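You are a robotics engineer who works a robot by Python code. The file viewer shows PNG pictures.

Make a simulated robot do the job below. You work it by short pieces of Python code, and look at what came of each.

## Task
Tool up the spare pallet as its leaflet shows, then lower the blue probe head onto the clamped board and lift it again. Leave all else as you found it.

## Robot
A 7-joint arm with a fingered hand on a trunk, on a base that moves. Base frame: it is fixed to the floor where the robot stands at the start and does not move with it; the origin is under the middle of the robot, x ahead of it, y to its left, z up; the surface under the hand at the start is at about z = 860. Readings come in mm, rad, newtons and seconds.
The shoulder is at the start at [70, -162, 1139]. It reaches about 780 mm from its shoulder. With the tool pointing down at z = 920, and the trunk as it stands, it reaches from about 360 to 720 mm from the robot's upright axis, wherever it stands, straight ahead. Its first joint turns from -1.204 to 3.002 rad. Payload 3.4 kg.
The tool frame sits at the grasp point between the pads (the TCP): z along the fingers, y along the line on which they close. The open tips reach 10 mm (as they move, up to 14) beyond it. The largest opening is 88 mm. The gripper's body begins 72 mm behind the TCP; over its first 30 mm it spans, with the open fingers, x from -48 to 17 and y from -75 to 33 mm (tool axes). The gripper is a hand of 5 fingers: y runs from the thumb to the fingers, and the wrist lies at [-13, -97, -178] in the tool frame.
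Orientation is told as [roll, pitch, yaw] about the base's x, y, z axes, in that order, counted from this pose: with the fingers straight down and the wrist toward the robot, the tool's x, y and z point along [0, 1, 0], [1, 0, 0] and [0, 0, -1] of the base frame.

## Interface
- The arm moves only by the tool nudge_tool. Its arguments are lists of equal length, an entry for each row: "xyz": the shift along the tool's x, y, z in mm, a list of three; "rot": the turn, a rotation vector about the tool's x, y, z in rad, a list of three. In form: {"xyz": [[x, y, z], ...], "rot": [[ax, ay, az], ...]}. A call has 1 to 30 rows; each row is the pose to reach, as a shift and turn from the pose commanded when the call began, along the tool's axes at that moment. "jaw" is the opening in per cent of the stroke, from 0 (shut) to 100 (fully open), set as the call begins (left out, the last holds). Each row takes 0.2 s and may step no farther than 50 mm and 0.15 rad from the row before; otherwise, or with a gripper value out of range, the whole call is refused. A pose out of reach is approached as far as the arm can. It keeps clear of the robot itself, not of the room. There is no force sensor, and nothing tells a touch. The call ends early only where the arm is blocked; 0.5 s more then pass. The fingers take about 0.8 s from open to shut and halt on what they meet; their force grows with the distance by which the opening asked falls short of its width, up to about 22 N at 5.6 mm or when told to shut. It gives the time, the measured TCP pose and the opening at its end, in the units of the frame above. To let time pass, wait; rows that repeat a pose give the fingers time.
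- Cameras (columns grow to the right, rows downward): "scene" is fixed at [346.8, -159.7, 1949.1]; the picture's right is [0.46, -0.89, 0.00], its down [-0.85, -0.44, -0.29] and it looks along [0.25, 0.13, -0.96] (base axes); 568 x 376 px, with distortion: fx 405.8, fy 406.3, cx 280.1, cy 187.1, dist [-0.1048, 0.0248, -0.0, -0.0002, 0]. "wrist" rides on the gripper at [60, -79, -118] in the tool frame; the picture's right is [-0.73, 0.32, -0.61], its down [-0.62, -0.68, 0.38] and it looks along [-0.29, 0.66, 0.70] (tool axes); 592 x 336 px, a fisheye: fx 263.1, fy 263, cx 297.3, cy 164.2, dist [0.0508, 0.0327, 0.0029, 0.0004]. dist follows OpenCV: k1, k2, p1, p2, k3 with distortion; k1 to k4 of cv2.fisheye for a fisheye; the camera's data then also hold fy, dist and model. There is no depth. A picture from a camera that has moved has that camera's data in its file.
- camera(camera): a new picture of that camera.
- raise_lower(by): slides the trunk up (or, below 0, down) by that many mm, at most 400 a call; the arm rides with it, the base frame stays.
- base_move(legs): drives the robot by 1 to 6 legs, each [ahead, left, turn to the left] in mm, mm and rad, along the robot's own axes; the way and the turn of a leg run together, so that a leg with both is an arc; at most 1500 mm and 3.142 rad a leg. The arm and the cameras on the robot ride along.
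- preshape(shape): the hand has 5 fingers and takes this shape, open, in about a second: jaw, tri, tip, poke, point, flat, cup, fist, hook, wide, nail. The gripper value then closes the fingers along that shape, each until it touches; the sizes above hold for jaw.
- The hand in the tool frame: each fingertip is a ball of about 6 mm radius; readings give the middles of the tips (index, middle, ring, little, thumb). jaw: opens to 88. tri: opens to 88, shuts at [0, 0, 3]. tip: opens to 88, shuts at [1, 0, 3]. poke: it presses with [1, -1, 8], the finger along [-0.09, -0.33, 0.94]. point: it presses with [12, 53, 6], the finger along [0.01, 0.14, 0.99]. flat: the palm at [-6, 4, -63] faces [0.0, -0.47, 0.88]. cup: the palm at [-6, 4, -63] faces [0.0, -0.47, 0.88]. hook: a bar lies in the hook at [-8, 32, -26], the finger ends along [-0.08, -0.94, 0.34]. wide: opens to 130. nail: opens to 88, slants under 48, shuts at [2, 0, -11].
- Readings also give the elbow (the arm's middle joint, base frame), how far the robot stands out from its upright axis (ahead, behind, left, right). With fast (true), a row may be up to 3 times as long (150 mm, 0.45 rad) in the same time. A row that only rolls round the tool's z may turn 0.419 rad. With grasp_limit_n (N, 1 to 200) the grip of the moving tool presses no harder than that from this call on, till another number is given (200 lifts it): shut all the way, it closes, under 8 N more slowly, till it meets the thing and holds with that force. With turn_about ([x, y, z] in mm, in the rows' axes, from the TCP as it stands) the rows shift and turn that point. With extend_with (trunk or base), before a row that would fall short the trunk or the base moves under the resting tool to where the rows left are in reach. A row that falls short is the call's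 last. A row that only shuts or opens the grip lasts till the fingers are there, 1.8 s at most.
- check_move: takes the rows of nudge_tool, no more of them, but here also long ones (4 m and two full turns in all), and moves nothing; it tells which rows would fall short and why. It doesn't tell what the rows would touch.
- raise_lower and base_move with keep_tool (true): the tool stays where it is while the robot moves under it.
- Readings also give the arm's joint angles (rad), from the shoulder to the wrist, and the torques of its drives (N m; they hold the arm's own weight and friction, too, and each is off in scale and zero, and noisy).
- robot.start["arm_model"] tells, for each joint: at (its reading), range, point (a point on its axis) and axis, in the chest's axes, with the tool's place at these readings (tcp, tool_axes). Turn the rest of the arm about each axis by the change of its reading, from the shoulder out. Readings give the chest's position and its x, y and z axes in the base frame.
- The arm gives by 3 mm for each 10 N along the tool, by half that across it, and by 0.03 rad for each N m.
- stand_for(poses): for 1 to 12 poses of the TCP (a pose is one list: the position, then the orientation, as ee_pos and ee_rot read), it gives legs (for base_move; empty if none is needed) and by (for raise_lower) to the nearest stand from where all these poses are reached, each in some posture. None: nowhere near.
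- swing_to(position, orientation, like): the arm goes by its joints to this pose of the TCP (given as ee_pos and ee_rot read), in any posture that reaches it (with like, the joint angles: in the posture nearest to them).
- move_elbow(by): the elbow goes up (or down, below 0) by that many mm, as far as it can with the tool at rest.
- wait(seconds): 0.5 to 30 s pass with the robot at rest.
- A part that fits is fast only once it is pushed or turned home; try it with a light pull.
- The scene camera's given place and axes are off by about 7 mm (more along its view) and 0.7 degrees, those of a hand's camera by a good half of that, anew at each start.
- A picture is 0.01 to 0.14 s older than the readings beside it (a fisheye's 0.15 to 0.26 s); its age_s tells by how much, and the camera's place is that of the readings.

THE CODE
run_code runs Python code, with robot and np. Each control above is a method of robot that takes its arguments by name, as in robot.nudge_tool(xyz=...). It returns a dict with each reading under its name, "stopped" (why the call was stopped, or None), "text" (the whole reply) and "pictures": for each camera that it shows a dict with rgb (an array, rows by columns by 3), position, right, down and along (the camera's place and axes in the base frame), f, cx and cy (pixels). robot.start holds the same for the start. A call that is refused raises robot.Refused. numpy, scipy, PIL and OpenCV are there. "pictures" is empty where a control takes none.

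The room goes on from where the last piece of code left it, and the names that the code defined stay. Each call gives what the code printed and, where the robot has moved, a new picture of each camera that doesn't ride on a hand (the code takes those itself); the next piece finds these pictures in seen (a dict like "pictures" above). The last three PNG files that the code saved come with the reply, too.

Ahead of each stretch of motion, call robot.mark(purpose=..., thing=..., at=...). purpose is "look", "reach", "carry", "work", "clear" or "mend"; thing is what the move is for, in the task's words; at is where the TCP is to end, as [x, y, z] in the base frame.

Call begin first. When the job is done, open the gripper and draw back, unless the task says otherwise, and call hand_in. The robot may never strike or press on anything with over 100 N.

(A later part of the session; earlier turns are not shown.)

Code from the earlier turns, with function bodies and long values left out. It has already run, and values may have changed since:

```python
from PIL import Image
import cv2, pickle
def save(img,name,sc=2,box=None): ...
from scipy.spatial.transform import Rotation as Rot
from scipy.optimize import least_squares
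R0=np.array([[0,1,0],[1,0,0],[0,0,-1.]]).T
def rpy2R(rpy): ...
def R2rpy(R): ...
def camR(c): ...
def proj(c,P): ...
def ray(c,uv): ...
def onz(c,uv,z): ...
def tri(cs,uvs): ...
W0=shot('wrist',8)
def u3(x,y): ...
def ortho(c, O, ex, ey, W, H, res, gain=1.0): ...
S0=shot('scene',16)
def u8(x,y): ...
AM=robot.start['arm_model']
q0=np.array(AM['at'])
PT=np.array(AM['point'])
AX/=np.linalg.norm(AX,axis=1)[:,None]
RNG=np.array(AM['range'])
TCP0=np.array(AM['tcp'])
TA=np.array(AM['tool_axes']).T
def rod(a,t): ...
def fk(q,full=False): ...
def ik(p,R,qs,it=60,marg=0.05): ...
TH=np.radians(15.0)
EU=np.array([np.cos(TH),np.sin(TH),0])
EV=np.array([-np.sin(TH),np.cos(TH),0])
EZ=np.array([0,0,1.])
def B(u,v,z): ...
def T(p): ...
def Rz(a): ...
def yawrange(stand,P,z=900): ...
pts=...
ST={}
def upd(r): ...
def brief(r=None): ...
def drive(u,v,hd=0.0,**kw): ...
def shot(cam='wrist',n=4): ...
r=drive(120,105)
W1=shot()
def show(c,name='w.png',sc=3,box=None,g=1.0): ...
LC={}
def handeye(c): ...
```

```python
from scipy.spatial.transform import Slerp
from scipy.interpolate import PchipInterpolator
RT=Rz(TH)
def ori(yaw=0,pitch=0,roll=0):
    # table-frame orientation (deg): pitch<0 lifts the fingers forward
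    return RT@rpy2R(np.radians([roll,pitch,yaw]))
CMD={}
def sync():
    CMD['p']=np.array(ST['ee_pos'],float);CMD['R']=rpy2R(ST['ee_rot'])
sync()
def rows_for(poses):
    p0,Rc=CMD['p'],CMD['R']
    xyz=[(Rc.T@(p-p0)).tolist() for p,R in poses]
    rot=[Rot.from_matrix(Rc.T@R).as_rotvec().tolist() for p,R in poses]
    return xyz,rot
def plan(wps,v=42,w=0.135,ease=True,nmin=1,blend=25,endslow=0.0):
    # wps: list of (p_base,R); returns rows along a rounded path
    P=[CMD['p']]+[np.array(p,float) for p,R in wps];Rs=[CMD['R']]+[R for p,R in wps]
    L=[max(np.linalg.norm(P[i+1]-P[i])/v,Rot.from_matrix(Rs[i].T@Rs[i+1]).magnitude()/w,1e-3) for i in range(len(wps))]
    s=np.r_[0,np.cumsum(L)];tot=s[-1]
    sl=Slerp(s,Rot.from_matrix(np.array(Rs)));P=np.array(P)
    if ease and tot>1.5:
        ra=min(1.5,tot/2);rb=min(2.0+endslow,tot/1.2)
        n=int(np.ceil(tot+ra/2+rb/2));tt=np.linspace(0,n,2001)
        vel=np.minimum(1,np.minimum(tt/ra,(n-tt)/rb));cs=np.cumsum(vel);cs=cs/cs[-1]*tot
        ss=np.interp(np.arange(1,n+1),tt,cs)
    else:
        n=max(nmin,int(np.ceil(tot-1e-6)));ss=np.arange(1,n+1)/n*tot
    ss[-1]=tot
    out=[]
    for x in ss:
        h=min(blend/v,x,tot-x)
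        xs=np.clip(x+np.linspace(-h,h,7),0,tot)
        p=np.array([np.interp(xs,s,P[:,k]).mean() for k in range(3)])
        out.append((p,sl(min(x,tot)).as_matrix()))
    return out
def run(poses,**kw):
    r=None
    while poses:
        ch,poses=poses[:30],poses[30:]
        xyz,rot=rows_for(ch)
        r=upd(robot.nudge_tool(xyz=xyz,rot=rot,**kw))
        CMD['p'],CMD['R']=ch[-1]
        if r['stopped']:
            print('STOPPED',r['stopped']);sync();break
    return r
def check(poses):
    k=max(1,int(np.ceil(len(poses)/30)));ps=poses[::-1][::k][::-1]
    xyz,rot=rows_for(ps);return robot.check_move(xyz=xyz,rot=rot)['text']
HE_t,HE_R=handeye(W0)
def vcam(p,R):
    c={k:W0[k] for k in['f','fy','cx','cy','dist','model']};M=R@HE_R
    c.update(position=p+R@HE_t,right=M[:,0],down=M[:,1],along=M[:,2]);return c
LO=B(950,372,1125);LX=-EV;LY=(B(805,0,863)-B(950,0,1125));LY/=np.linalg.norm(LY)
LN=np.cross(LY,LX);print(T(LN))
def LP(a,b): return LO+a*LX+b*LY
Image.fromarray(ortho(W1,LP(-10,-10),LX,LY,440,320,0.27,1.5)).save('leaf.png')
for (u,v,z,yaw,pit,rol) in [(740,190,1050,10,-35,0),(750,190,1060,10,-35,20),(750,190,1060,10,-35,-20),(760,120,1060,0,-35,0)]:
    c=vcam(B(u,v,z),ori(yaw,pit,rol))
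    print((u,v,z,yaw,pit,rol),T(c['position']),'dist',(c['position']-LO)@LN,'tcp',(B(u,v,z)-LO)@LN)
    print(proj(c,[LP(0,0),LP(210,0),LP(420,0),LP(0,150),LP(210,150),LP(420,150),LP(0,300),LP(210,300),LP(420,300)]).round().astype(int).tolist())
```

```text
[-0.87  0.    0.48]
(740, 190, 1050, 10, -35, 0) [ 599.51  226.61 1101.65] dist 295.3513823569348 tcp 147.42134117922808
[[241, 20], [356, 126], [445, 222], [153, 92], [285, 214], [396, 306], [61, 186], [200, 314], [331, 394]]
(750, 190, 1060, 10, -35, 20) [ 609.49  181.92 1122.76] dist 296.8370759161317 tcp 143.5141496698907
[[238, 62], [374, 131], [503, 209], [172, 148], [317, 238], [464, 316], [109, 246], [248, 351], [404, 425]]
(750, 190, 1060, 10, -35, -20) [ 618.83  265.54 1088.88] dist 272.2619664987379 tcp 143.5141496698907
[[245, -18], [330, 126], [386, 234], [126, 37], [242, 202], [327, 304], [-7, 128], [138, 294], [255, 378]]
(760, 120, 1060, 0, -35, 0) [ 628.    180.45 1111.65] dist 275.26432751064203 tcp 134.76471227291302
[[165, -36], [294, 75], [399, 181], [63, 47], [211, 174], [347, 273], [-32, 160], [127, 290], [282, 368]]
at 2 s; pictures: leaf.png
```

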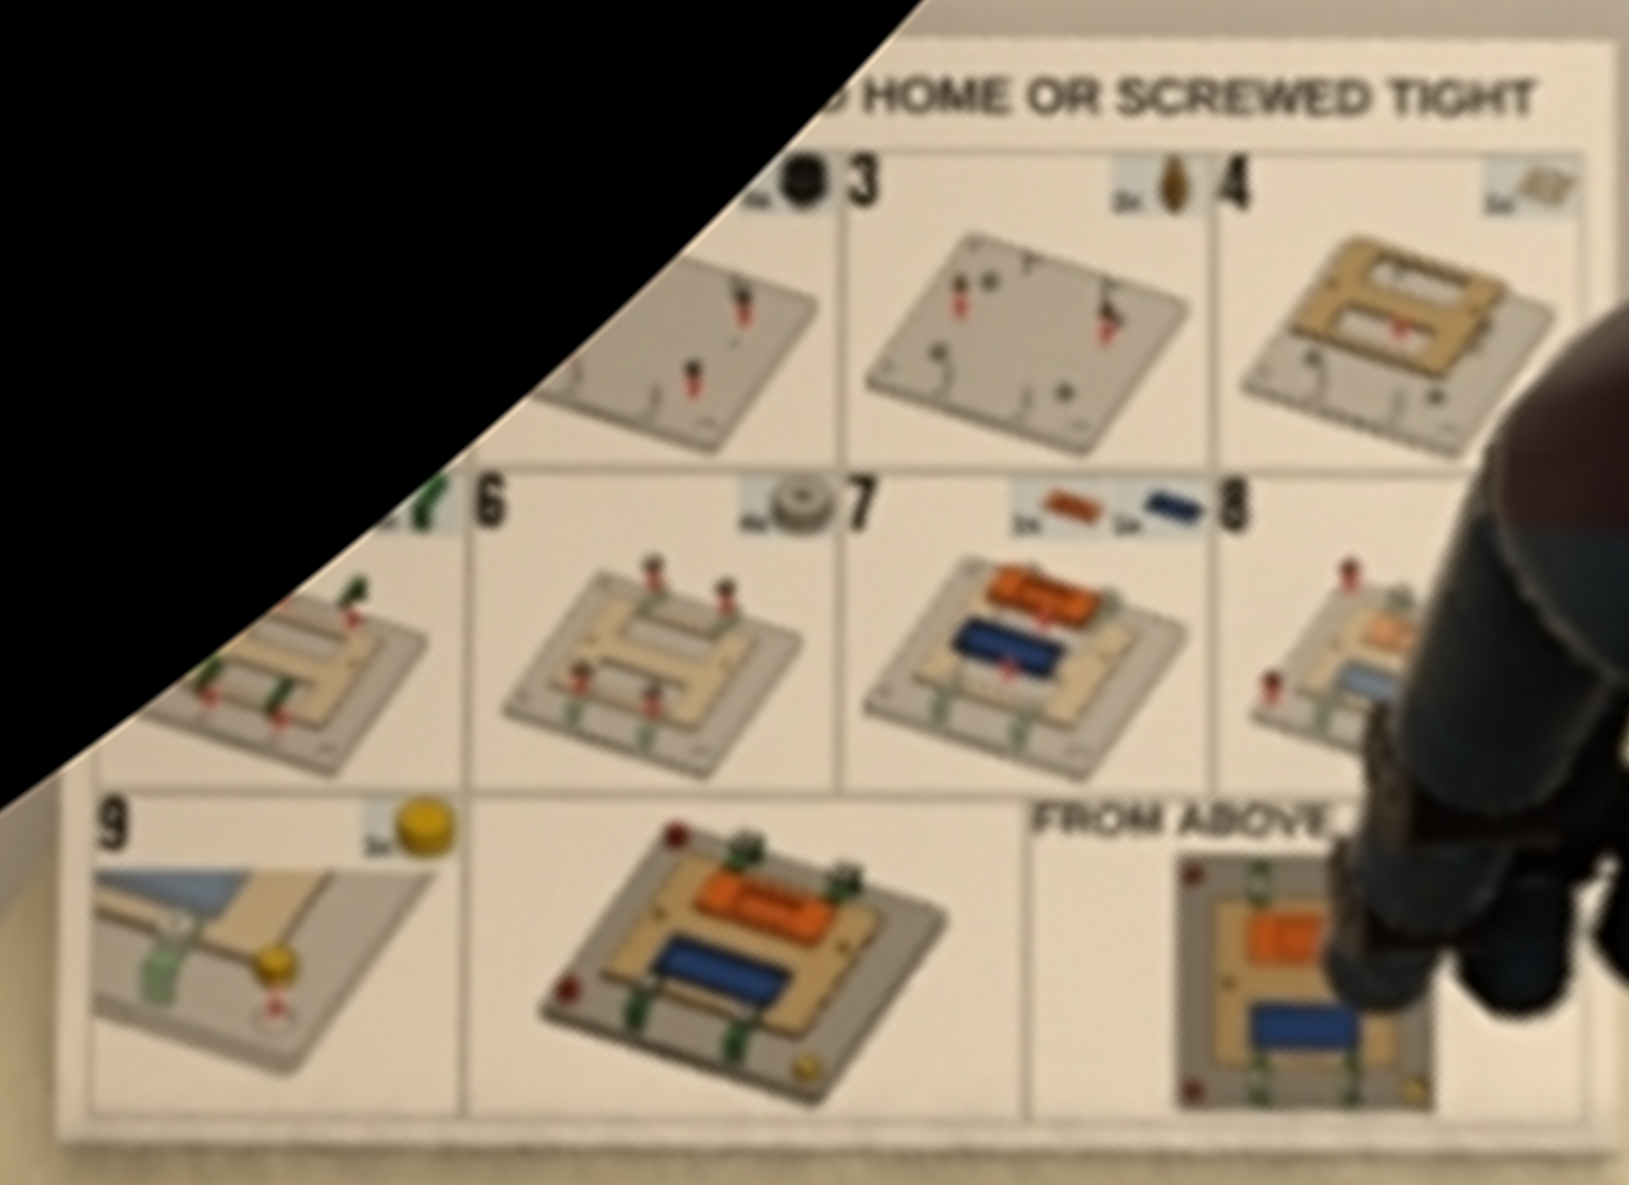

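```python
def mark(p,thing,at): robot.mark(purpose=p,thing=thing,at=[float(x) for x in at])
mark('reach','black pad 1',B(486,56,960))
r=upd(robot.preshape(shape='tri'));print(ST['fingertips'],ST['width'])
ps=plan([(B(486,56,960),ori(0))]);print(len(ps),check(ps))
r=run(ps,jaw=50);brief();print(ST['fingertips'])
W2=shot();show(W2)
```

```text
[[7.2, 48.9, 1.3], [-6.7, 49.8, 3.3], [-21.1, -5.9, -43.1], [-31.6, -8.1, -46.6], [0.4, -50.4, 1.7]] 86.5
6 would fall short: row 5, 6 (row 5: joint 4 at its end (1 is at the shoulder); short by 19.0 mm and 0.0 rad; the last pose is in reach with the trunk moved by -100.0 mm; with extend_with the robot looks for a place from which the rows are in reach)
fingertips at the last pose, as now bent (base frame): [[499.0, 199.0, 959.0], [504.0, 186.0, 958.0], [453.0, 158.0, 1004.0], [454.0, 147.0, 1008.0], [405.0, 166.0, 960.0]]
t 4.8 T [500.39  62.73 985.  ] rpyT [0.06 0.   0.18] w 43.5 stop None q [ 2.37  0.38 -2.28  2.51  1.1  -1.08  2.2 ] chest [ 123.12  107.91 1138.9 ]
[[7.0, 28.7, 3.0], [-6.0, 27.3, 2.5], [-20.8, -6.4, -46.6], [-31.0, -7.0, -51.2], [-0.1, -29.3, 1.9]]
at 5 s; pictures: scene, w.png
```

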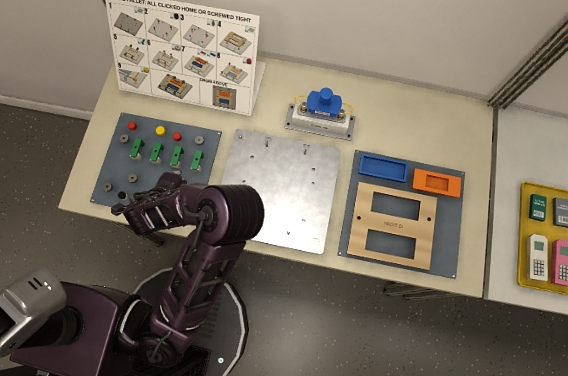

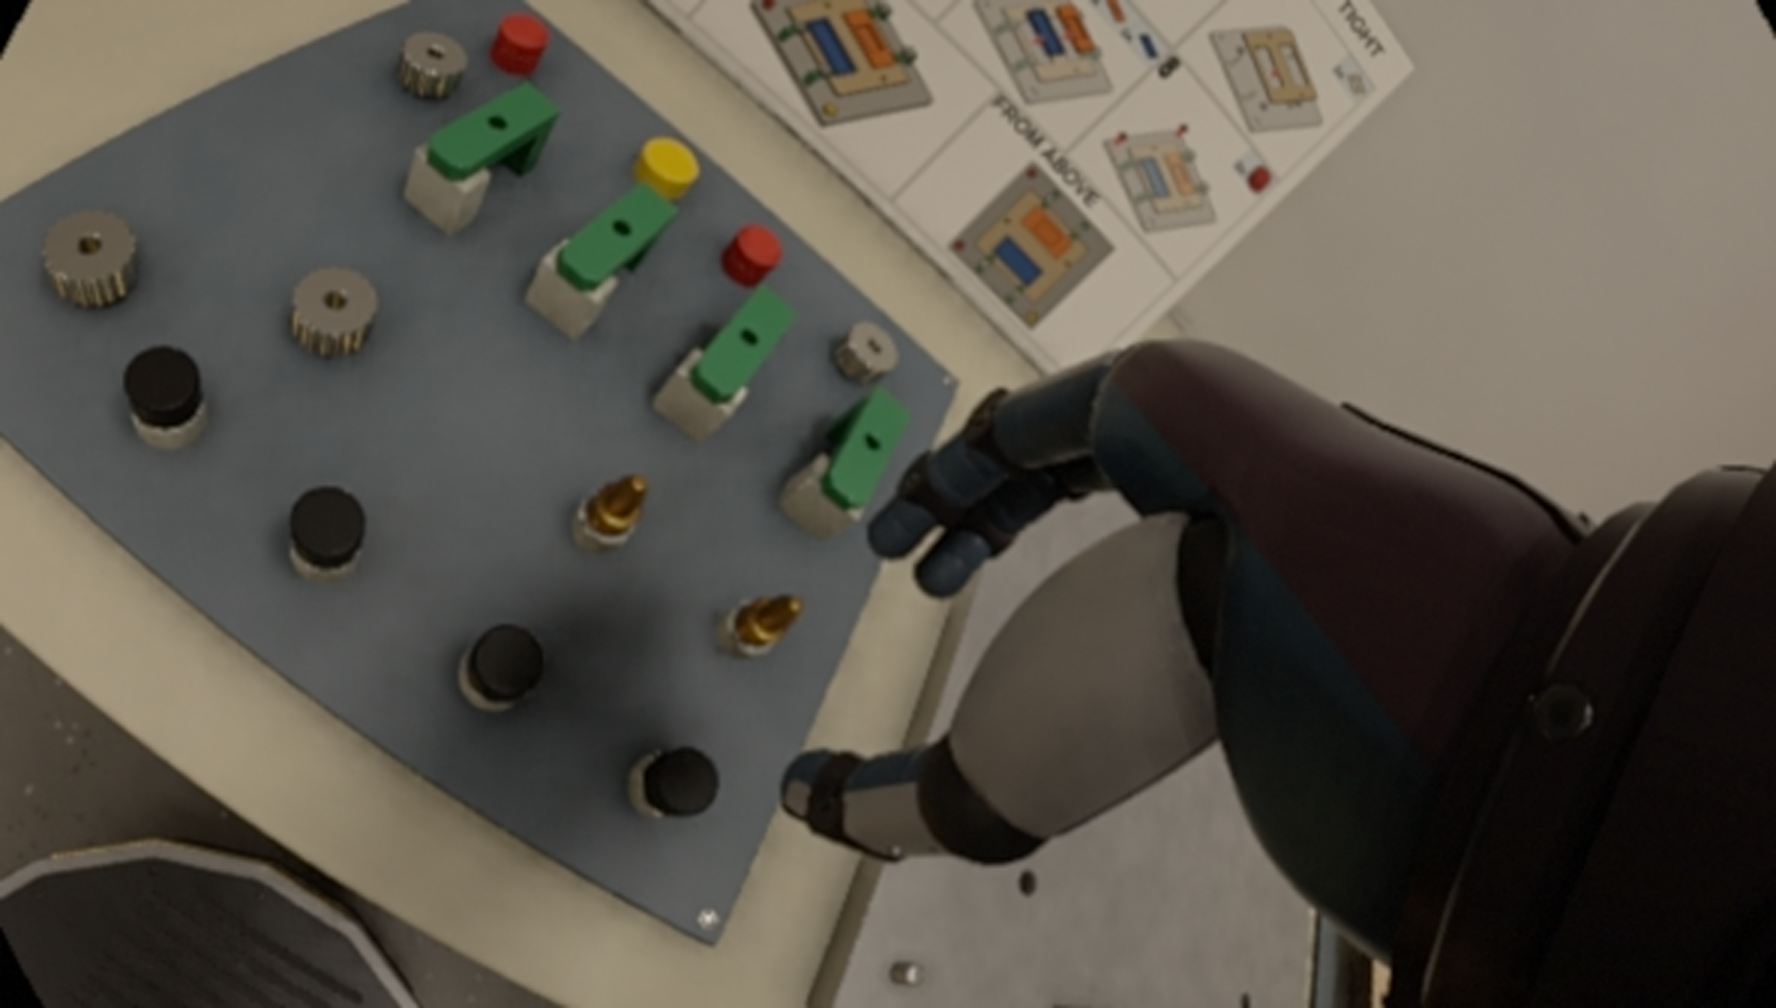

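```python
print(ST['text'])
print(handeye(W2))
for i in range(3):
    r=robot.camera(camera='wrist');c=r['pictures']['wrist'];print(r.keys(),c['position'],c['right'].tolist(),c['along'].tolist())
print(W2['position'],W1['position'])
tips=np.array(W2['fingertips']);R=rpy2R(W2['ee_rot']);P=np.array(W2['ee_pos'])+tips@R.T
print(proj(W2,P)*3+1)
def circfit(c,P,r,pol=0,search=3.0,res=0.1,rtol=0.0,arc=None,ch=None):
    # fit a horizontal circle (centre near base point P, radius r) ; pol=+1 inside darker,-1 inside brighter,0 any
    img=c['rgbf'] if ch is None else (c['rgbf']@np.array(ch,np.float32))[...,None]
    img=np.sqrt(np.maximum(img,0)+4) if ch is None else img
    ang=np.radians(np.arange(0,360,5) if arc is None else np.arange(arc[0],arc[1],4))
    D=np.cos(ang)[:,None]*EU+np.sin(ang)[:,None]*EV
    pxmm=np.linalg.norm(P-c['position'])/c['f'];dr=0.8*pxmm
    def samp(Q):
        uv=proj(c,Q).astype(np.float32)
        return cv2.remap(img.astype(np.float32),uv[None,:,0],uv[None,:,1],cv2.INTER_CUBIC).reshape(len(Q),-1)
    def score(x):
        rr=r+(x[2] if rtol else 0)
        C=P+x[0]*EU+x[1]*EV
        g=samp(C+D*(rr+dr))-samp(C+D*(rr-dr))
        if pol==0: return np.sqrt(np.linalg.norm(g,axis=1)+1e-3).mean()
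        g=g.mean(1)*pol;return (np.sign(g)*np.abs(g)**0.6).mean()
    st=max(0.3,pxmm*0.5)
    g=np.arange(-search,search+1e-6,st)
    best=max(((score([a,b,0]),a,b) for a in g for b in g))
    x=np.array([best[1],best[2],0.]);s=best[0];h=st/2
    while h>0.02:
        imp=False
        for k in range(3 if rtol else 2):
            for sg in(1,-1):
                y=x.copy();y[k]+=sg*h
                if abs(y[2])>rtol: continue
                sy=score(y)
                if sy>s: x,s,imp=y,sy,True
        if not imp:h/=2
    return P+x[0]*EU+x[1]*EV,r+x[2],s
def topview(c,u,v,z,half=30,res=0.1,g=1.0,marks=()):
    im=ortho(c,B(u+half,v+half,z),-EV,-EU,2*half,2*half,res)
    if c['model']=='fisheye': im=np.clip(255*(im/255.)**(1/1.5)*g,0,255).astype(np.uint8)
    im=np.ascontiguousarray(im)
    for m in marks:
        cx=(v+half-m[1])/res;cy=(u+half-m[0])/res
        cv2.circle(im,(int(cx*16),int(cy*16)),int(m[2]/res*16),(255,0,0) if len(m)<4 else m[3],1,cv2.LINE_AA,4)
    return im
def tile(ims,n=4,name='t.png'):
    h=max(i.shape[0] for i in ims);w=max(i.shape[1] for i in ims)
    rows=(len(ims)+n-1)//n;o=np.zeros((rows*(h+4),n*(w+4),3),np.uint8)
    for k,i in enumerate(ims): o[(k//n)*(h+4):(k//n)*(h+4)+i.shape[0],(k%n)*(w+4):(k%n)*(w+4)+i.shape[1]]=i
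    Image.fromarray(o).save(name)
tile([topview(c,600,170,888,160,0.4) for c in (S0,W0,W1,W2)],2)
```

```text
t: 4.8
ee_pos: [467.1, 190.1, 985.0]
ee_rot: [0.001, 0.0, 0.265]
width: 43.5
shape: tri
fingertips: [[7.0, 28.7, 3.0], [-6.0, 27.3, 2.5], [-20.8, -6.4, -46.6], [-31.0, -7.0, -51.2], [-0.1, -29.3, 1.9]]
joint angles: [2.367, 0.382, -2.281, 2.51, 1.096, -1.082, 2.197]
joint torques: [9.58, -1.11, 2.45, -2.05, -0.35, -0.2, -0.04]
elbow: [437.4, -33.8, 1337.1]
out of reach, approached as far as the arm can: row 5 (row 5: joint 4 at its end (1 is at the shoulder); short by 19.0 mm and 0.0 rad)
joints allow a turn about the tool's z of: [1.92, 0.0]
trunk travel left (down, up): [-625.0, 315.0]
robot x, y, heading: [90.2, 142.0, 0.267]
stands out: [435.0, 261.0, 261.0, 333.0]
chest position: [91.0, 136.1, 1138.9]
chest axes: [[0.9652, 0.2615, -0.0005], [-0.2615, 0.9652, 0.0012], [0.0008, -0.001, 1.0]]
(array([  58.8 ,  -79.92, -118.34]), array([[-0.73, -0.62, -0.29],
       [ 0.32, -0.68,  0.66],
       [-0.61,  0.38,  0.7 ]]))
dict_keys(['stopped', 'text', 'taken', 'pictures']) [ 374.6  225.8 1103.4] [0.5023, -0.6178, 0.6048] [0.7084, -0.1069, -0.6976]
dict_keys(['stopped', 'text', 'taken', 'pictures']) [ 374.6  225.8 1103.4] [0.5023, -0.6178, 0.6048] [0.7084, -0.1069, -0.6976]
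dict_keys(['stopped', 'text', 'taken', 'pictures']) [ 374.6  225.8 1103.4] [0.5023, -0.6178, 0.6048] [0.7084, -0.1069, -0.6976]
[ 374.6  225.8 1103.4] [ 442.4  279.9 1221.7]
[[ 889.55  514.96]
 [ 931.88  554.81]
 [1131.95  661.68]
 [1190.42  690.16]
 [ 815.58  766.96]]
at 5 s; pictures: t.png
```

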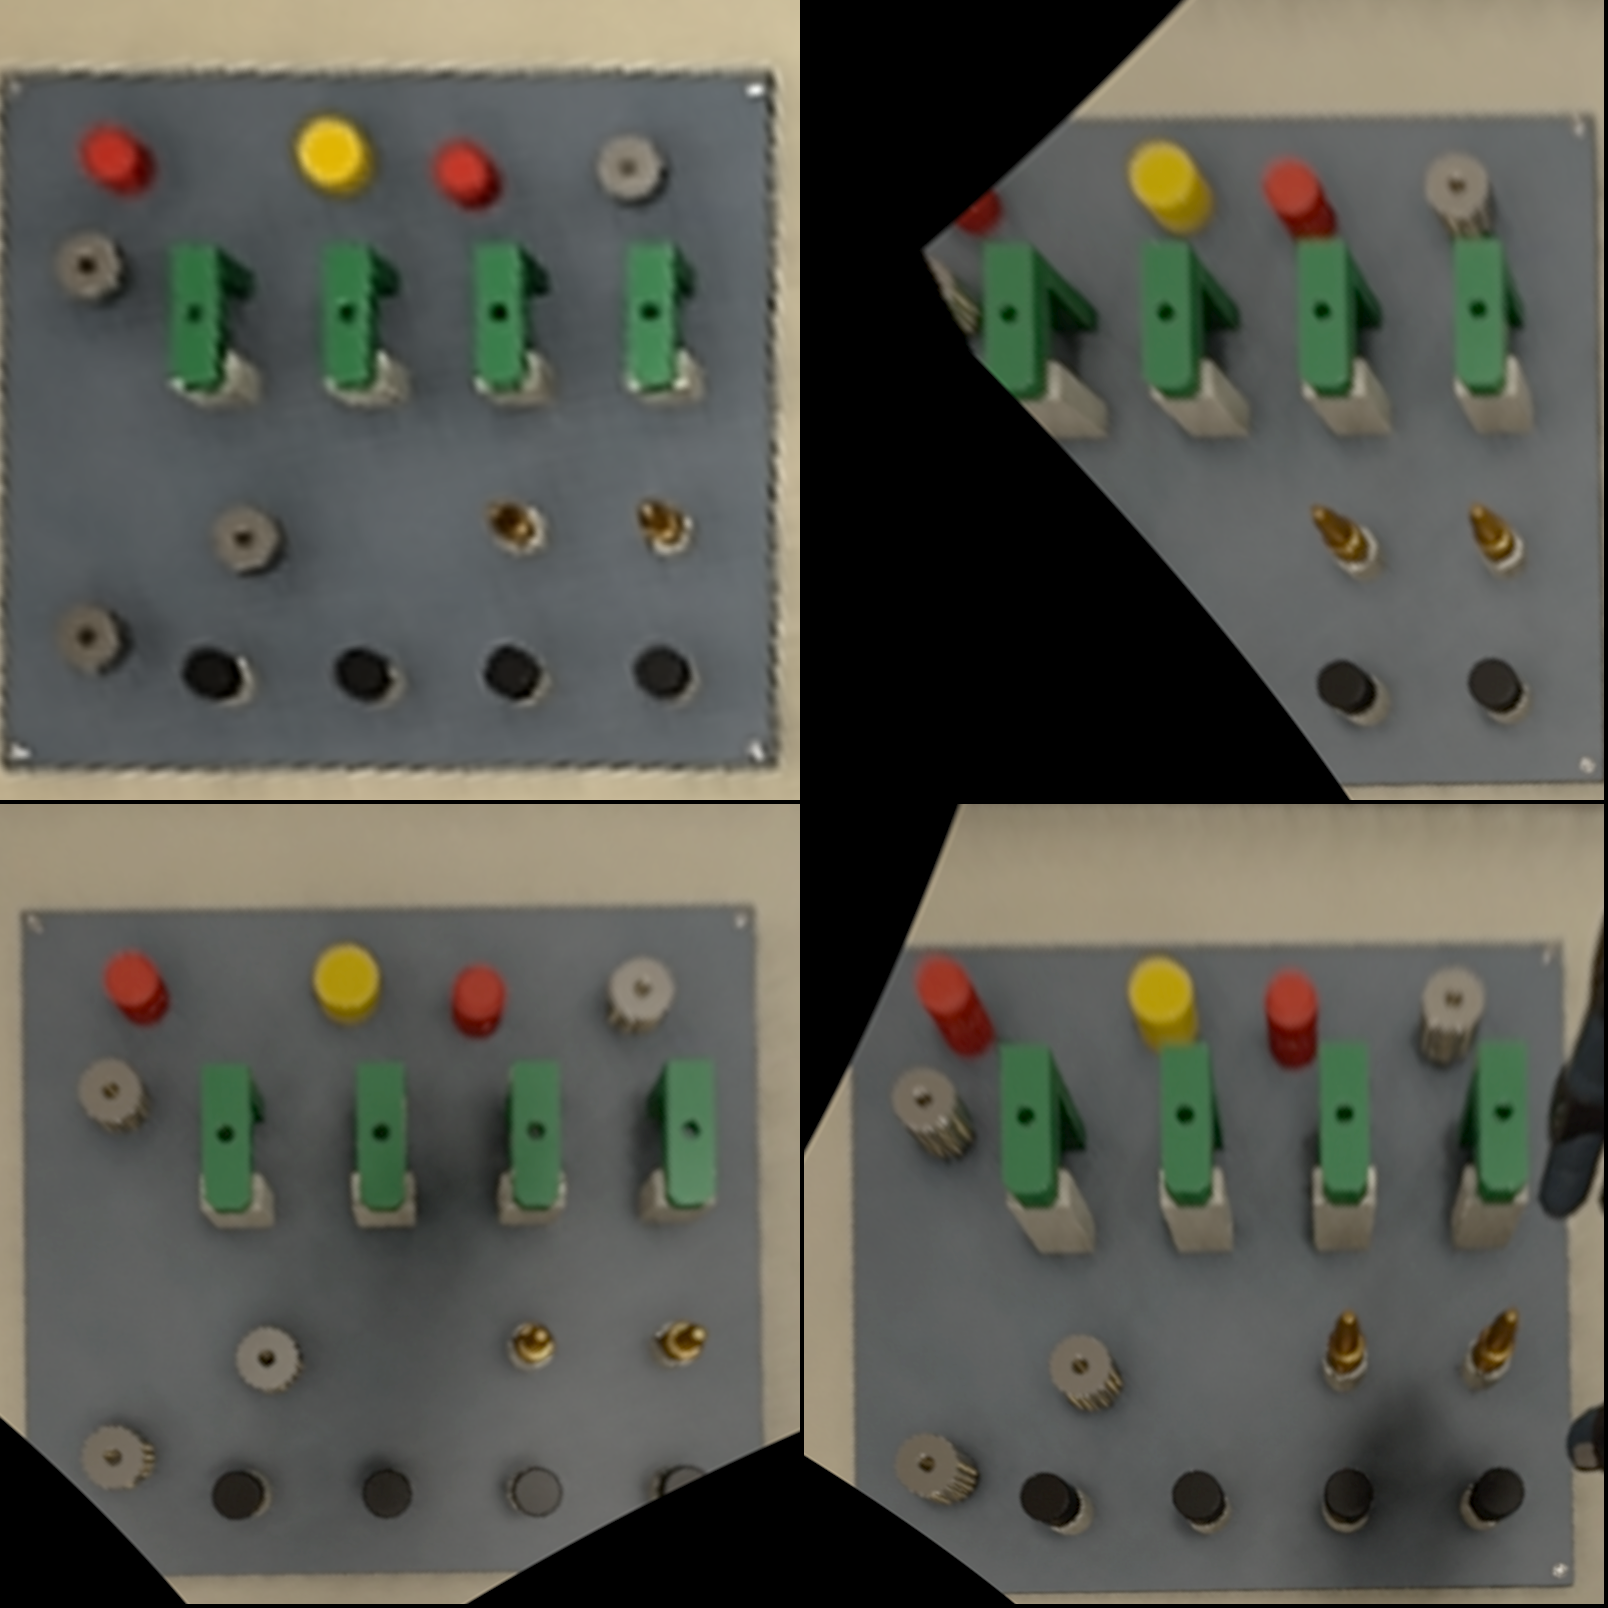

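```python
VIEWS={'W0':W0,'W1':W1,'W2':W2,'S':S0}
NOM_t=np.array([60,-79,-118.]);NOM_R=np.mean([handeye(c)[1] for c in(W0,W1,W2)],0);u_,s_,vt_=np.linalg.svd(NOM_R);NOM_R=u_@vt_
CAL={'he':np.zeros(6),'S':np.zeros(6),'view':{}}
def rv(x): return Rot.from_rotvec(x).as_matrix()
def toolpose(c,d=None,wcam=0.5):
    Rc=camR(c)@NOM_R.T;pc=c['position']-Rc@NOM_t
    p=wcam*pc+(1-wcam)*np.array(c['ee_pos']);R=Rc
    if d is not None: p=p+d[:3];R=rv(d[3:]/1000)@R
    return p,R
def cal(c,he=None,d=None,name=None):
    o=dict(c)
    if c['model']!='fisheye':
        s=CAL['S'] if he is None else he
        M=rv(s[3:]/1000)@camR(c);o['position']=c['position']+s[:3]
    else:
        he=CAL['he'] if he is None else he
        if d is None and name in CAL['view']: d=CAL['view'][name]
        p,R=toolpose(c,d);M=R@rv(he[3:]/1000)@NOM_R;o['position']=p+R@(NOM_t+he[:3]);o['tp']=p;o['tR']=R
    o['right'],o['down'],o['along']=M.T;return o
def V(n): return cal(VIEWS[n],name=n)
FE={} # name: dict(P,r,pol,obs{view:(uv,sig)})
def addf(n,u,v,z,r,pol,grp=None): FE[n]=dict(P=B(u,v,z),r=r,pol=pol,obs={},grp=grp)
def px(n,o,z=888):  # tile pixel in top view -> pixel obs
    return proj(VIEWS[n],B(760-o[1]*.4,330-o[0]*.4,z))[0]
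off={'S':(0,0),'W0':(804,0),'W1':(0,804),'W2':(804,804)}
man={'g1':(3.3,1,'g',[(195,313),(1008,314),(226,1134),(1026,1115)]),'g2':(3.3,1,'g',[(347,313),(1166,312),(381,1132),(1185,1114)]),'g3':(3.3,1,'g',[(498,312),(1322,310),(536,1130),(1345,1113)]),'g4':(3.3,1,'g',[(649,312),(1478,309),(691,1129),(1504,1112)]),
'n1':(12,-1,'n',[(87,266),None,(110,1090),(923,1099)]),'n2':(12,-1,'n',[(87,636),None,(112,1457),(927,1464)]),'n3':(12,-1,'n',[(243,539),None,(267,1358),(1080,1365)]),'n4':(12,-1,'n',[(628,167),(1457,186),(642,989),(1454,999)]),
'b1':(10,1,'b',[(211,672),None,(237,1495),(1045,1497)]),'b2':(10,1,'b',[(361,672),None,(386,1493),(1198,1495)]),'b3':(10,1,'b',[(511,671),(1343,686),(536,1491),(1349,1493)]),'b4':(10,1,'b',[(661,670),(1494,684),None,(1500,1492)]),
'r1':(10,-1,'r',[(110,156),None,(131,979),(941,984)]),'r2':(10,-1,'r',[(464,171),(1290,186),(479,992),(1291,999)]),'y':(12.5,-1,None,[(330,151),(1160,175),(346,977),(1160,989)]),
's1':(3,-1,'s',[(14,88),None,(33,921),None]),'s2':(3,-1,'s',[(755,90),(1579,127),(741,920),(1548,954)]),'s3':(3,-1,'s',[(756,750),(1587,765),None,(1560,1570)])}
for n,(r_,pol,grp,l) in man.items():
    addf(n,0,0,0,r_,pol,grp)
    for vn,o in zip(['S','W0','W1','W2'],l):
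        if o: FE[n]['obs'][vn]=(px(vn,np.array(o)-off[vn]),0.4)
for n,r_,ob in [('hFL',4,{'S':(756,470),'W0':(635,321)}),('pL',3.5,{'S':(732,544),'W0':(580,420)}),('hFR',4,{'S':(940,507),'W0':(882,457),'W1':(1121,906)}),('pR',3.5,{'S':(939,548),'W0':(882,515),'W1':(1115,966)}),('hNR',4,{'S':(911,661),'W0':(851,679)}),('hNL',4,{'W0':(540,554),'W2':(1027,882)})]:
    addf(n,0,0,0,r_,1,'pal')
    for vn,o in ob.items(): FE[n]['obs'][vn]=(u3(*o),0.5)
for n,f in FE.items(): f['P']=tri([VIEWS[k] for k in f['obs']],[o[0] for o in f['obs'].values()])[0]
TIPOBS=[(np.array(W2['fingertips'][0]),u3(893,535),1.5),(np.array(W2['fingertips'][1]),u3(940,573),1.5),(np.array(W2['fingertips'][4]),u3(806,790),1.5)]
def toolcam(he=None):
    he=CAL['he'] if he is None else he
    c={k:W0[k] for k in['f','fy','cx','cy','dist','model']};M=rv(he[3:]/1000)@NOM_R
    c.update(position=NOM_t+he[:3],right=M[:,0],down=M[:,1],along=M[:,2]);return c
def BA(verbose=True,sp=0.45,sr=1.2):
    names=[n for n in FE if FE[n]['obs']];vs=[k for k in VIEWS if k!='S' and any(k in FE[n]['obs'] for n in names)]
    grps=sorted({FE[n]['grp'] for n in names if FE[n]['grp']})
    x0=np.r_[CAL['he'],CAL['S'],np.concatenate([CAL['view'].get(k,np.zeros(6)) for k in vs]),np.concatenate([FE[n]['P'] for n in names])]
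    o=12+6*len(vs)
    by={k:[i for i,n in enumerate(names) if k in FE[n]['obs']] for k in vs+['S']}
    ob={k:np.array([FE[names[i]]['obs'][k][0] for i in by[k]]) for k in by};sg={k:np.array([FE[names[i]]['obs'][k][1] for i in by[k]])[:,None] for k in by}
    gi=[[i for i,n in enumerate(names) if FE[n]['grp']==g] for g in grps]
    def res(x,det=False):
        P=x[o:].reshape(-1,3);out=[x[:3]/4,x[3:6]/7,x[6:9]/8,x[9:12]/12];dd={}
        for j,k in enumerate(vs):
            d=x[12+6*j:18+6*j];c=cal(VIEWS[k],x[:6],d);e=proj(c,P[by[k]])-ob[k];dd[k]=e
            out+=[(e/sg[k]).ravel(),d[:3]/sp,d[3:]/sr]
        e=proj(cal(S0,x[6:12]),P[by['S']])-ob['S'];dd['S']=e;out.append((e/sg['S']).ravel())
        tc=toolcam(x[:6]);e=proj(tc,[t[0] for t in TIPOBS])-np.array([t[1] for t in TIPOBS]);dd['tips']=e;out.append((e/np.array([t[2] for t in TIPOBS])[:,None]).ravel())
        for g in gi: out.append((P[g,2]-P[g,2].mean())/0.1)
        return dd if det else np.concatenate(out)
    r=least_squares(res,x0,loss='soft_l1',f_scale=2,max_nfev=30);x=r.x
    CAL['he']=x[:6];CAL['S']=x[6:12]
    for j,k in enumerate(vs): CAL['view'][k]=x[12+6*j:18+6*j]
    cov=np.linalg.pinv(r.jac.T@r.jac);sd=np.sqrt(np.diag(cov))
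    for i,n in enumerate(names): FE[n]['P']=x[o+3*i:o+3*i+3];FE[n]['sd']=sd[o+3*i:o+3*i+3]
    if verbose:
        dd=res(x,True);print('he',x[:6],'sd',sd[:6],'S',x[6:12])
        print({k:round(float(np.sqrt((e**2).mean())),2) for k,e in dd.items()})
        if verbose>1:
            for k in vs: print(k,CAL['view'][k])
            print('tips',dd['tips'].tolist())
def feats(ns=None):
    for n in ns or FE: print(n,T(FE[n]['P']),'r',round(FE[n]['r'],2),'sd',FE[n].get('sd'))
BA(2);feats()
```

```text
he [ 1.73  2.43 -0.42  1.58 -6.48 -2.84] sd [1.19 1.36 1.98 2.88 2.27 2.9 ] S [ -1.43 -10.07  -0.25  -2.82  -3.88   9.57]
{'W0': 0.16, 'W1': 0.15, 'W2': 0.16, 'S': 0.15, 'tips': 1.69}
W0 [ 0.13  0.15  0.21  0.45 -0.35 -0.07]
W1 [-0.13 -0.73  0.28 -0.54  0.27  0.75]
W2 [ 0.01  0.51 -0.55 -0.18 -0.1  -0.73]
tips [[-0.6351274877773108, -0.4613643696031602], [-2.2278003773493538, 0.21754260269531756], [3.392118755766546, 0.08536352898227051]]
g1 [624.94 235.88 899.76] r 3.3 sd [2.02 1.23 2.49]
g2 [626.03 176.06 899.75] r 3.3 sd [2.01 1.15 2.49]
g3 [627.09 116.07 899.75] r 3.3 sd [2.01 1.13 2.49]
g4 [627.86  56.07 899.76] r 3.3 sd [2.03 1.17 2.49]
n1 [649.06 287.42 882.  ] r 12 sd [2.15 1.42 2.57]
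n2 [500.13 285.86 882.  ] r 12 sd [1.82 1.24 2.57]
n3 [540.69 223.39 882.01] r 12 sd [1.84 1.13 2.57]
n4 [691.68  70.79 882.01] r 12 sd [2.28 1.27 2.57]
b1 [485.1  234.26 887.99] r 10 sd [1.76 1.12 2.56]
b2 [486.13 173.97 887.98] r 10 sd [1.73 1.03 2.56]
b3 [487.02 113.77 887.98] r 10 sd [1.72 1.02 2.56]
b4 [487.74  53.26 887.99] r 10 sd [1.74 1.08 2.56]
r1 [693.22 278.48 883.87] r 10 sd [2.28 1.5  2.64]
r2 [689.01 137.32 883.86] r 10 sd [2.24 1.26 2.64]
y [696.67 191.71 880.39] r 12.5 sd [2.32 1.37 2.74]
s1 [726.47 325.39 867.71] r 3 sd [2.44 1.77 2.61]
s2 [729.56  25.16 867.7 ] r 3 sd [2.51 1.4  2.6 ]
s3 [459.86  20.2  867.72] r 3 sd [1.7  1.14 2.6 ]
hFL [675.37 -89.5  878.15] r 4 sd [2.57 1.59 2.7 ]
pL [600.2  -85.16 878.15] r 3.5 sd [2.25 1.48 2.7 ]
hFR [ 677.57 -264.85  878.15] r 4 sd [2.75 1.96 2.7 ]
pR [ 637.46 -271.88  878.15] r 3.5 sd [2.6  1.95 2.7 ]
hNR [ 528.85 -268.54  878.15] r 4 sd [2.28 1.88 2.7 ]
hNL [525.09 -92.58 878.15] r 4 sd [1.98 1.4  2.69]
at 5 s; pictures: none, as the robot has not moved
```

```python
def zoom(c,uv,half=30,sc=10,g=1.0,gam=1.6):
    x0=int(round(uv[0]))-half;y0=int(round(uv[1]))-half
    M=np.array([[1/sc,0,x0],[0,1/sc,y0]])
    im=cv2.warpAffine(c['rgbf'],M,(2*half*sc,2*half*sc),flags=cv2.INTER_CUBIC|cv2.WARP_INVERSE_MAP)
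    im=np.clip(255*(np.maximum(im,0)/255)**(1/gam)*g,0,255).astype(np.uint8)
    return np.ascontiguousarray(im),(x0,y0,sc)
def poly(im,fr,uv,col=(255,0,0),closed=True):
    p=((np.array(uv)-fr[:2])*fr[2]*16).astype(np.int32);cv2.polylines(im,[p],closed,col,1,cv2.LINE_AA,4)
def sph(c,P,r):
    d=P-c['position'];d/=np.linalg.norm(d);a=np.cross(d,[0,0,1.]);a/=np.linalg.norm(a);b=np.cross(d,a);t=np.linspace(0,2*np.pi,40)[:,None]
    return proj(c,P+r*(np.cos(t)*a+np.sin(t)*b))
def circ(c,P,r,ax=None):
    t=np.linspace(0,2*np.pi,48)[:,None];a,b=(EU,EV) if ax is None else ax
    return proj(c,P+r*(np.cos(t)*a+np.sin(t)*b))
ims=[];tc=toolcam()
for c,ids in((W2,(0,4)),(W1,(0,4))):
    for i in ids:
        tp=np.array(c['fingertips'])
        im,fr=zoom(c,proj(tc,tp[i])[0]+[8,5],28,9,1.2,2)
        for t in tp: poly(im,fr,sph(tc,t,6))
        ims.append(im)
c=V('W2')
im,fr=zoom(c,proj(c,FE['b1']['P'])[0]+[0,5],28,9);poly(im,fr,circ(c,FE['b1']['P'],10));poly(im,fr,circ(c,FE['b1']['P']-[0,0,10],10));poly(im,fr,circ(c,FE['b1']['P']-[0,0,21],10));ims.append(im)
im,fr=zoom(c,(203,170),28,9);ims.append(im)
tile(ims,3)
show(W0,'w.png',10,(240,35,370,140))
```

```text
at 5 s; pictures: t.png, w.png
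```

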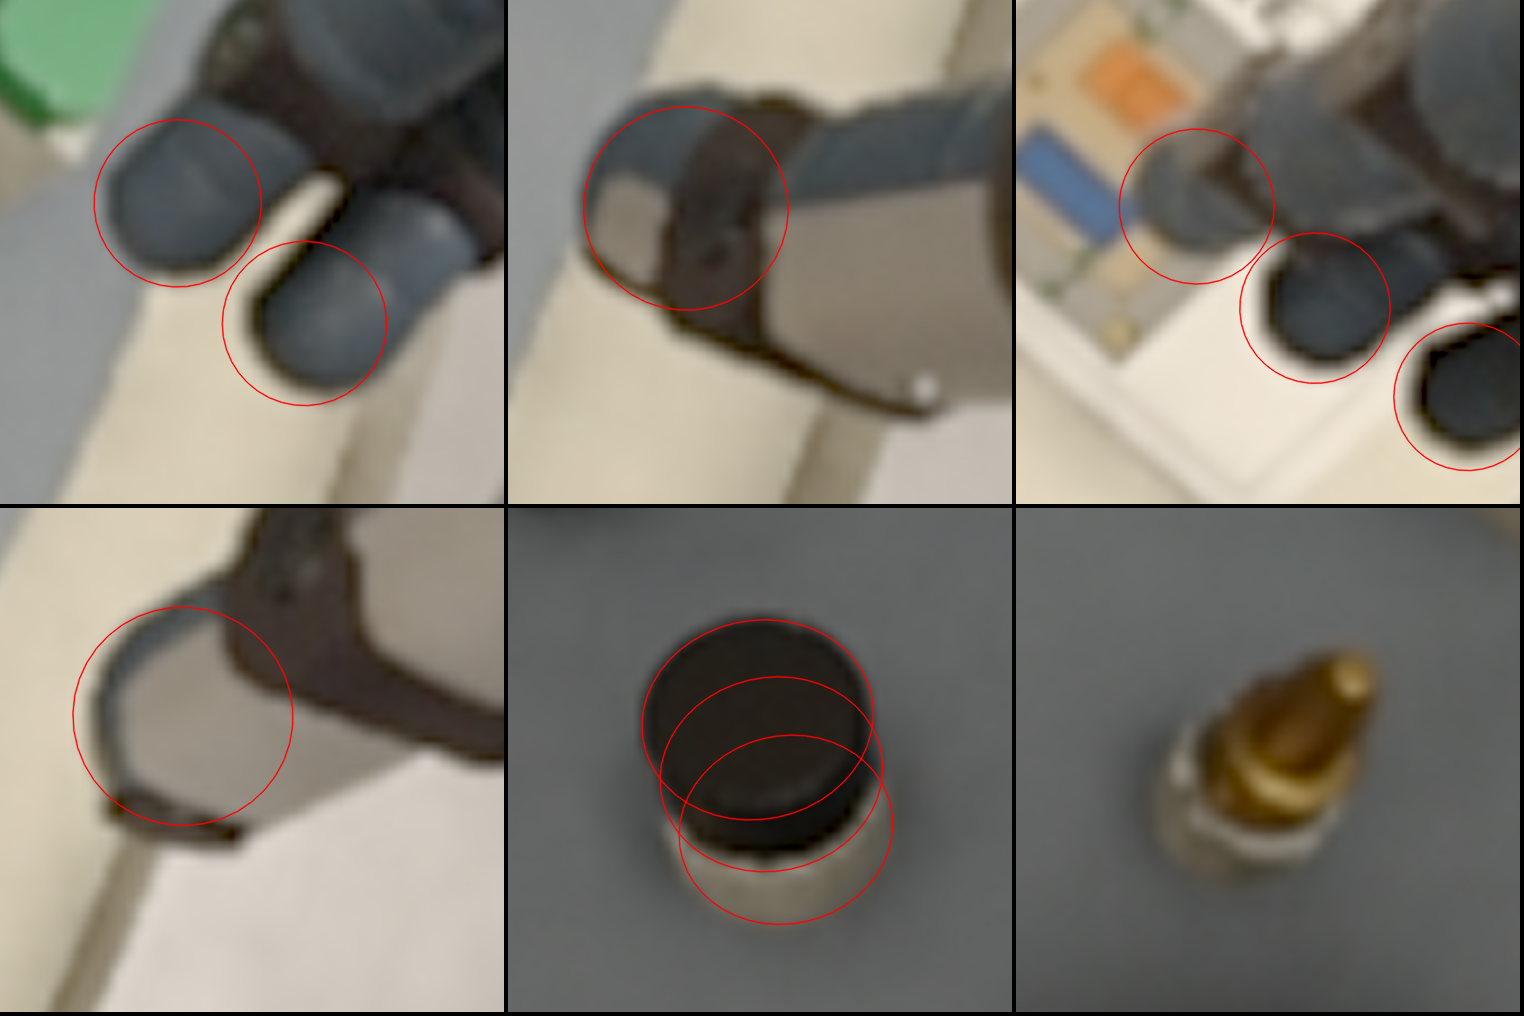

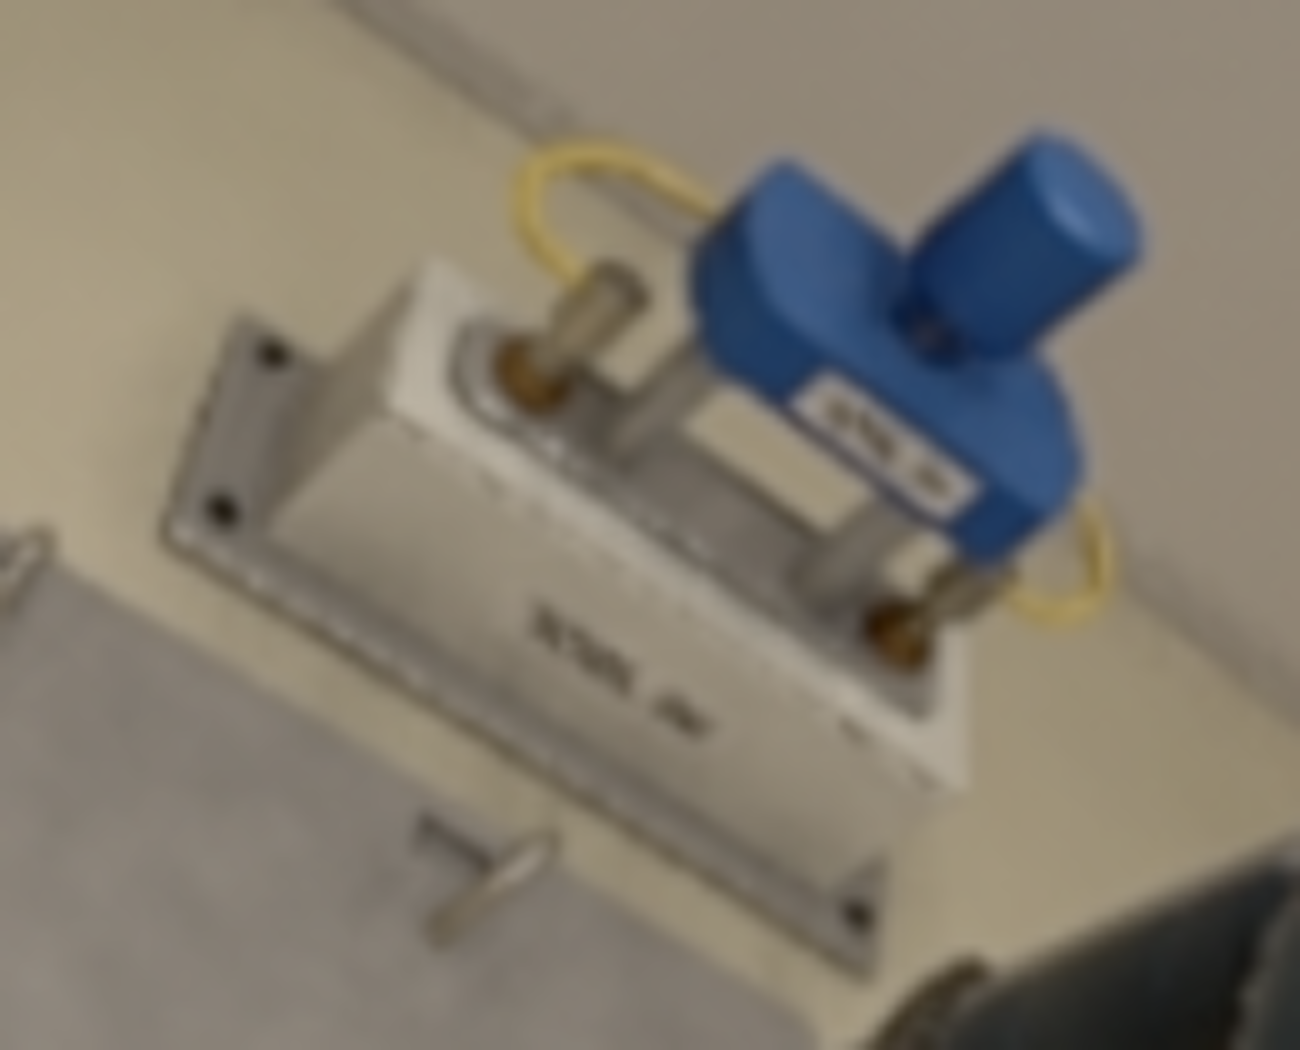

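```python
tc=toolcam()
TIPOBS=[]
for c,i,d in [(W2,0,(0,2)),(W2,1,(14,-1)),(W1,0,(5,-10)),(W1,1,(11,-2)),(W1,2,(7,-3))]:
    t=np.array(c['fingertips'][i]);TIPOBS.append((t,proj(tc,t)[0]+np.array(d)/9,0.8))
BA()
def run(poses,**kw):
    r=None
    while poses:
        ch,poses=poses[:30],poses[30:]
        xyz,rot=rows_for(ch)
        r=upd(robot.nudge_tool(xyz=xyz,rot=rot,**kw))
        CMD['p'],CMD['R']=ch[-1]
        if r['stopped'] or 'out of reach' in r['text']:
            print('STOPPED/SHORT',r['text']);sync();raise RuntimeError('stopped')
    return r
def go(wps,pk={},**kw):
    ps=plan(wps,**pk);t=check(ps)
    if 'would fall short' in t: print(t);raise RuntimeError('short')
    r=run(ps,**kw);return r
def err():
    return T(np.array(ST['ee_pos'])-CMD['p']),np.degrees(Rot.from_matrix(RT.T@rpy2R(ST['ee_rot'])@CMD['R'].T@RT).as_rotvec())
def snap(n):
    VIEWS[n]=shot();return V(n)
p=FE['b4']['P'].copy();p[2]=915
mark('reach','black pad 1',p)
r=upd(robot.raise_lower(by=90,keep_tool=True));sync();brief()
print(check(plan([(p,ori(60))])))
go([(p,ori(60))],jaw=45);brief();print(err(),ST['text'])
c=snap('W3');show(c)
```

```text
he [ 1.89  2.5   0.42  1.45 -6.52 -2.19] sd [1.08 1.73 1.82 2.87 2.26 2.76] S [-1.46 -9.89 -0.87 -2.89 -3.78  9.  ]
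{'W0': 0.16, 'W1': 0.15, 'W2': 0.16, 'S': 0.16, 'tips': 0.48}
t 6.5 T [500.48  62.29 984.1 ] rpyT [0.06 0.11 0.07] w 43.5 stop None q [ 2.05  0.29 -2.4   2.48  0.73 -1.22  2.42] chest [ 122.42  109.13 1228.1 ]
every row is in reach
fingertips at the last pose, as now bent (base frame): [[458.0, 206.0, 912.0], [471.0, 203.0, 912.0], [476.0, 166.0, 961.0], [485.0, 163.0, 966.0], [450.0, 150.0, 913.0]]
t 8.9 T [488.15  51.82 915.  ] rpyT [-0.06  0.06 59.94] w 37.4 stop None q [ 1.78  0.71 -2.44  2.29  0.38 -0.5   1.22] chest [ 123.43  107.1  1230.2 ]
(array([ 0.3 , -1.52,  0.  ]), array([-0.08, -0.02, -0.06])) t: 8.9
ee_pos: [458.1, 176.4, 915.0]
ee_rot: [-0.001, 0.001, 1.308]
width: 37.4
shape: tri
fingertips: [[7.0, 25.7, 4.2], [-6.8, 25.1, 2.7], [-20.8, -6.4, -46.6], [-31.7, -6.9, -52.0], [0.1, -25.2, 3.5]]
joint angles: [1.778, 0.707, -2.442, 2.288, 0.377, -0.504, 1.222]
joint torques: [10.5, -0.42, 2.96, 0.65, -0.26, 0.21, 0.02]
elbow: [485.4, -115.1, 1258.1]
joints allow a turn about the tool's z of: [0.873, -0.175]
trunk travel left (down, up): [-715.0, 225.0]
robot x, y, heading: [90.2, 142.0, 0.267]
stands out: [420.0, 261.0, 261.0, 424.0]
chest position: [91.5, 135.4, 1230.2]
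chest axes: [[0.9652, 0.2615, -0.0007], [-0.2615, 0.9652, 0.0015], [0.001, -0.0013, 1.0]]
at 9 s; pictures: scene, w.png
```

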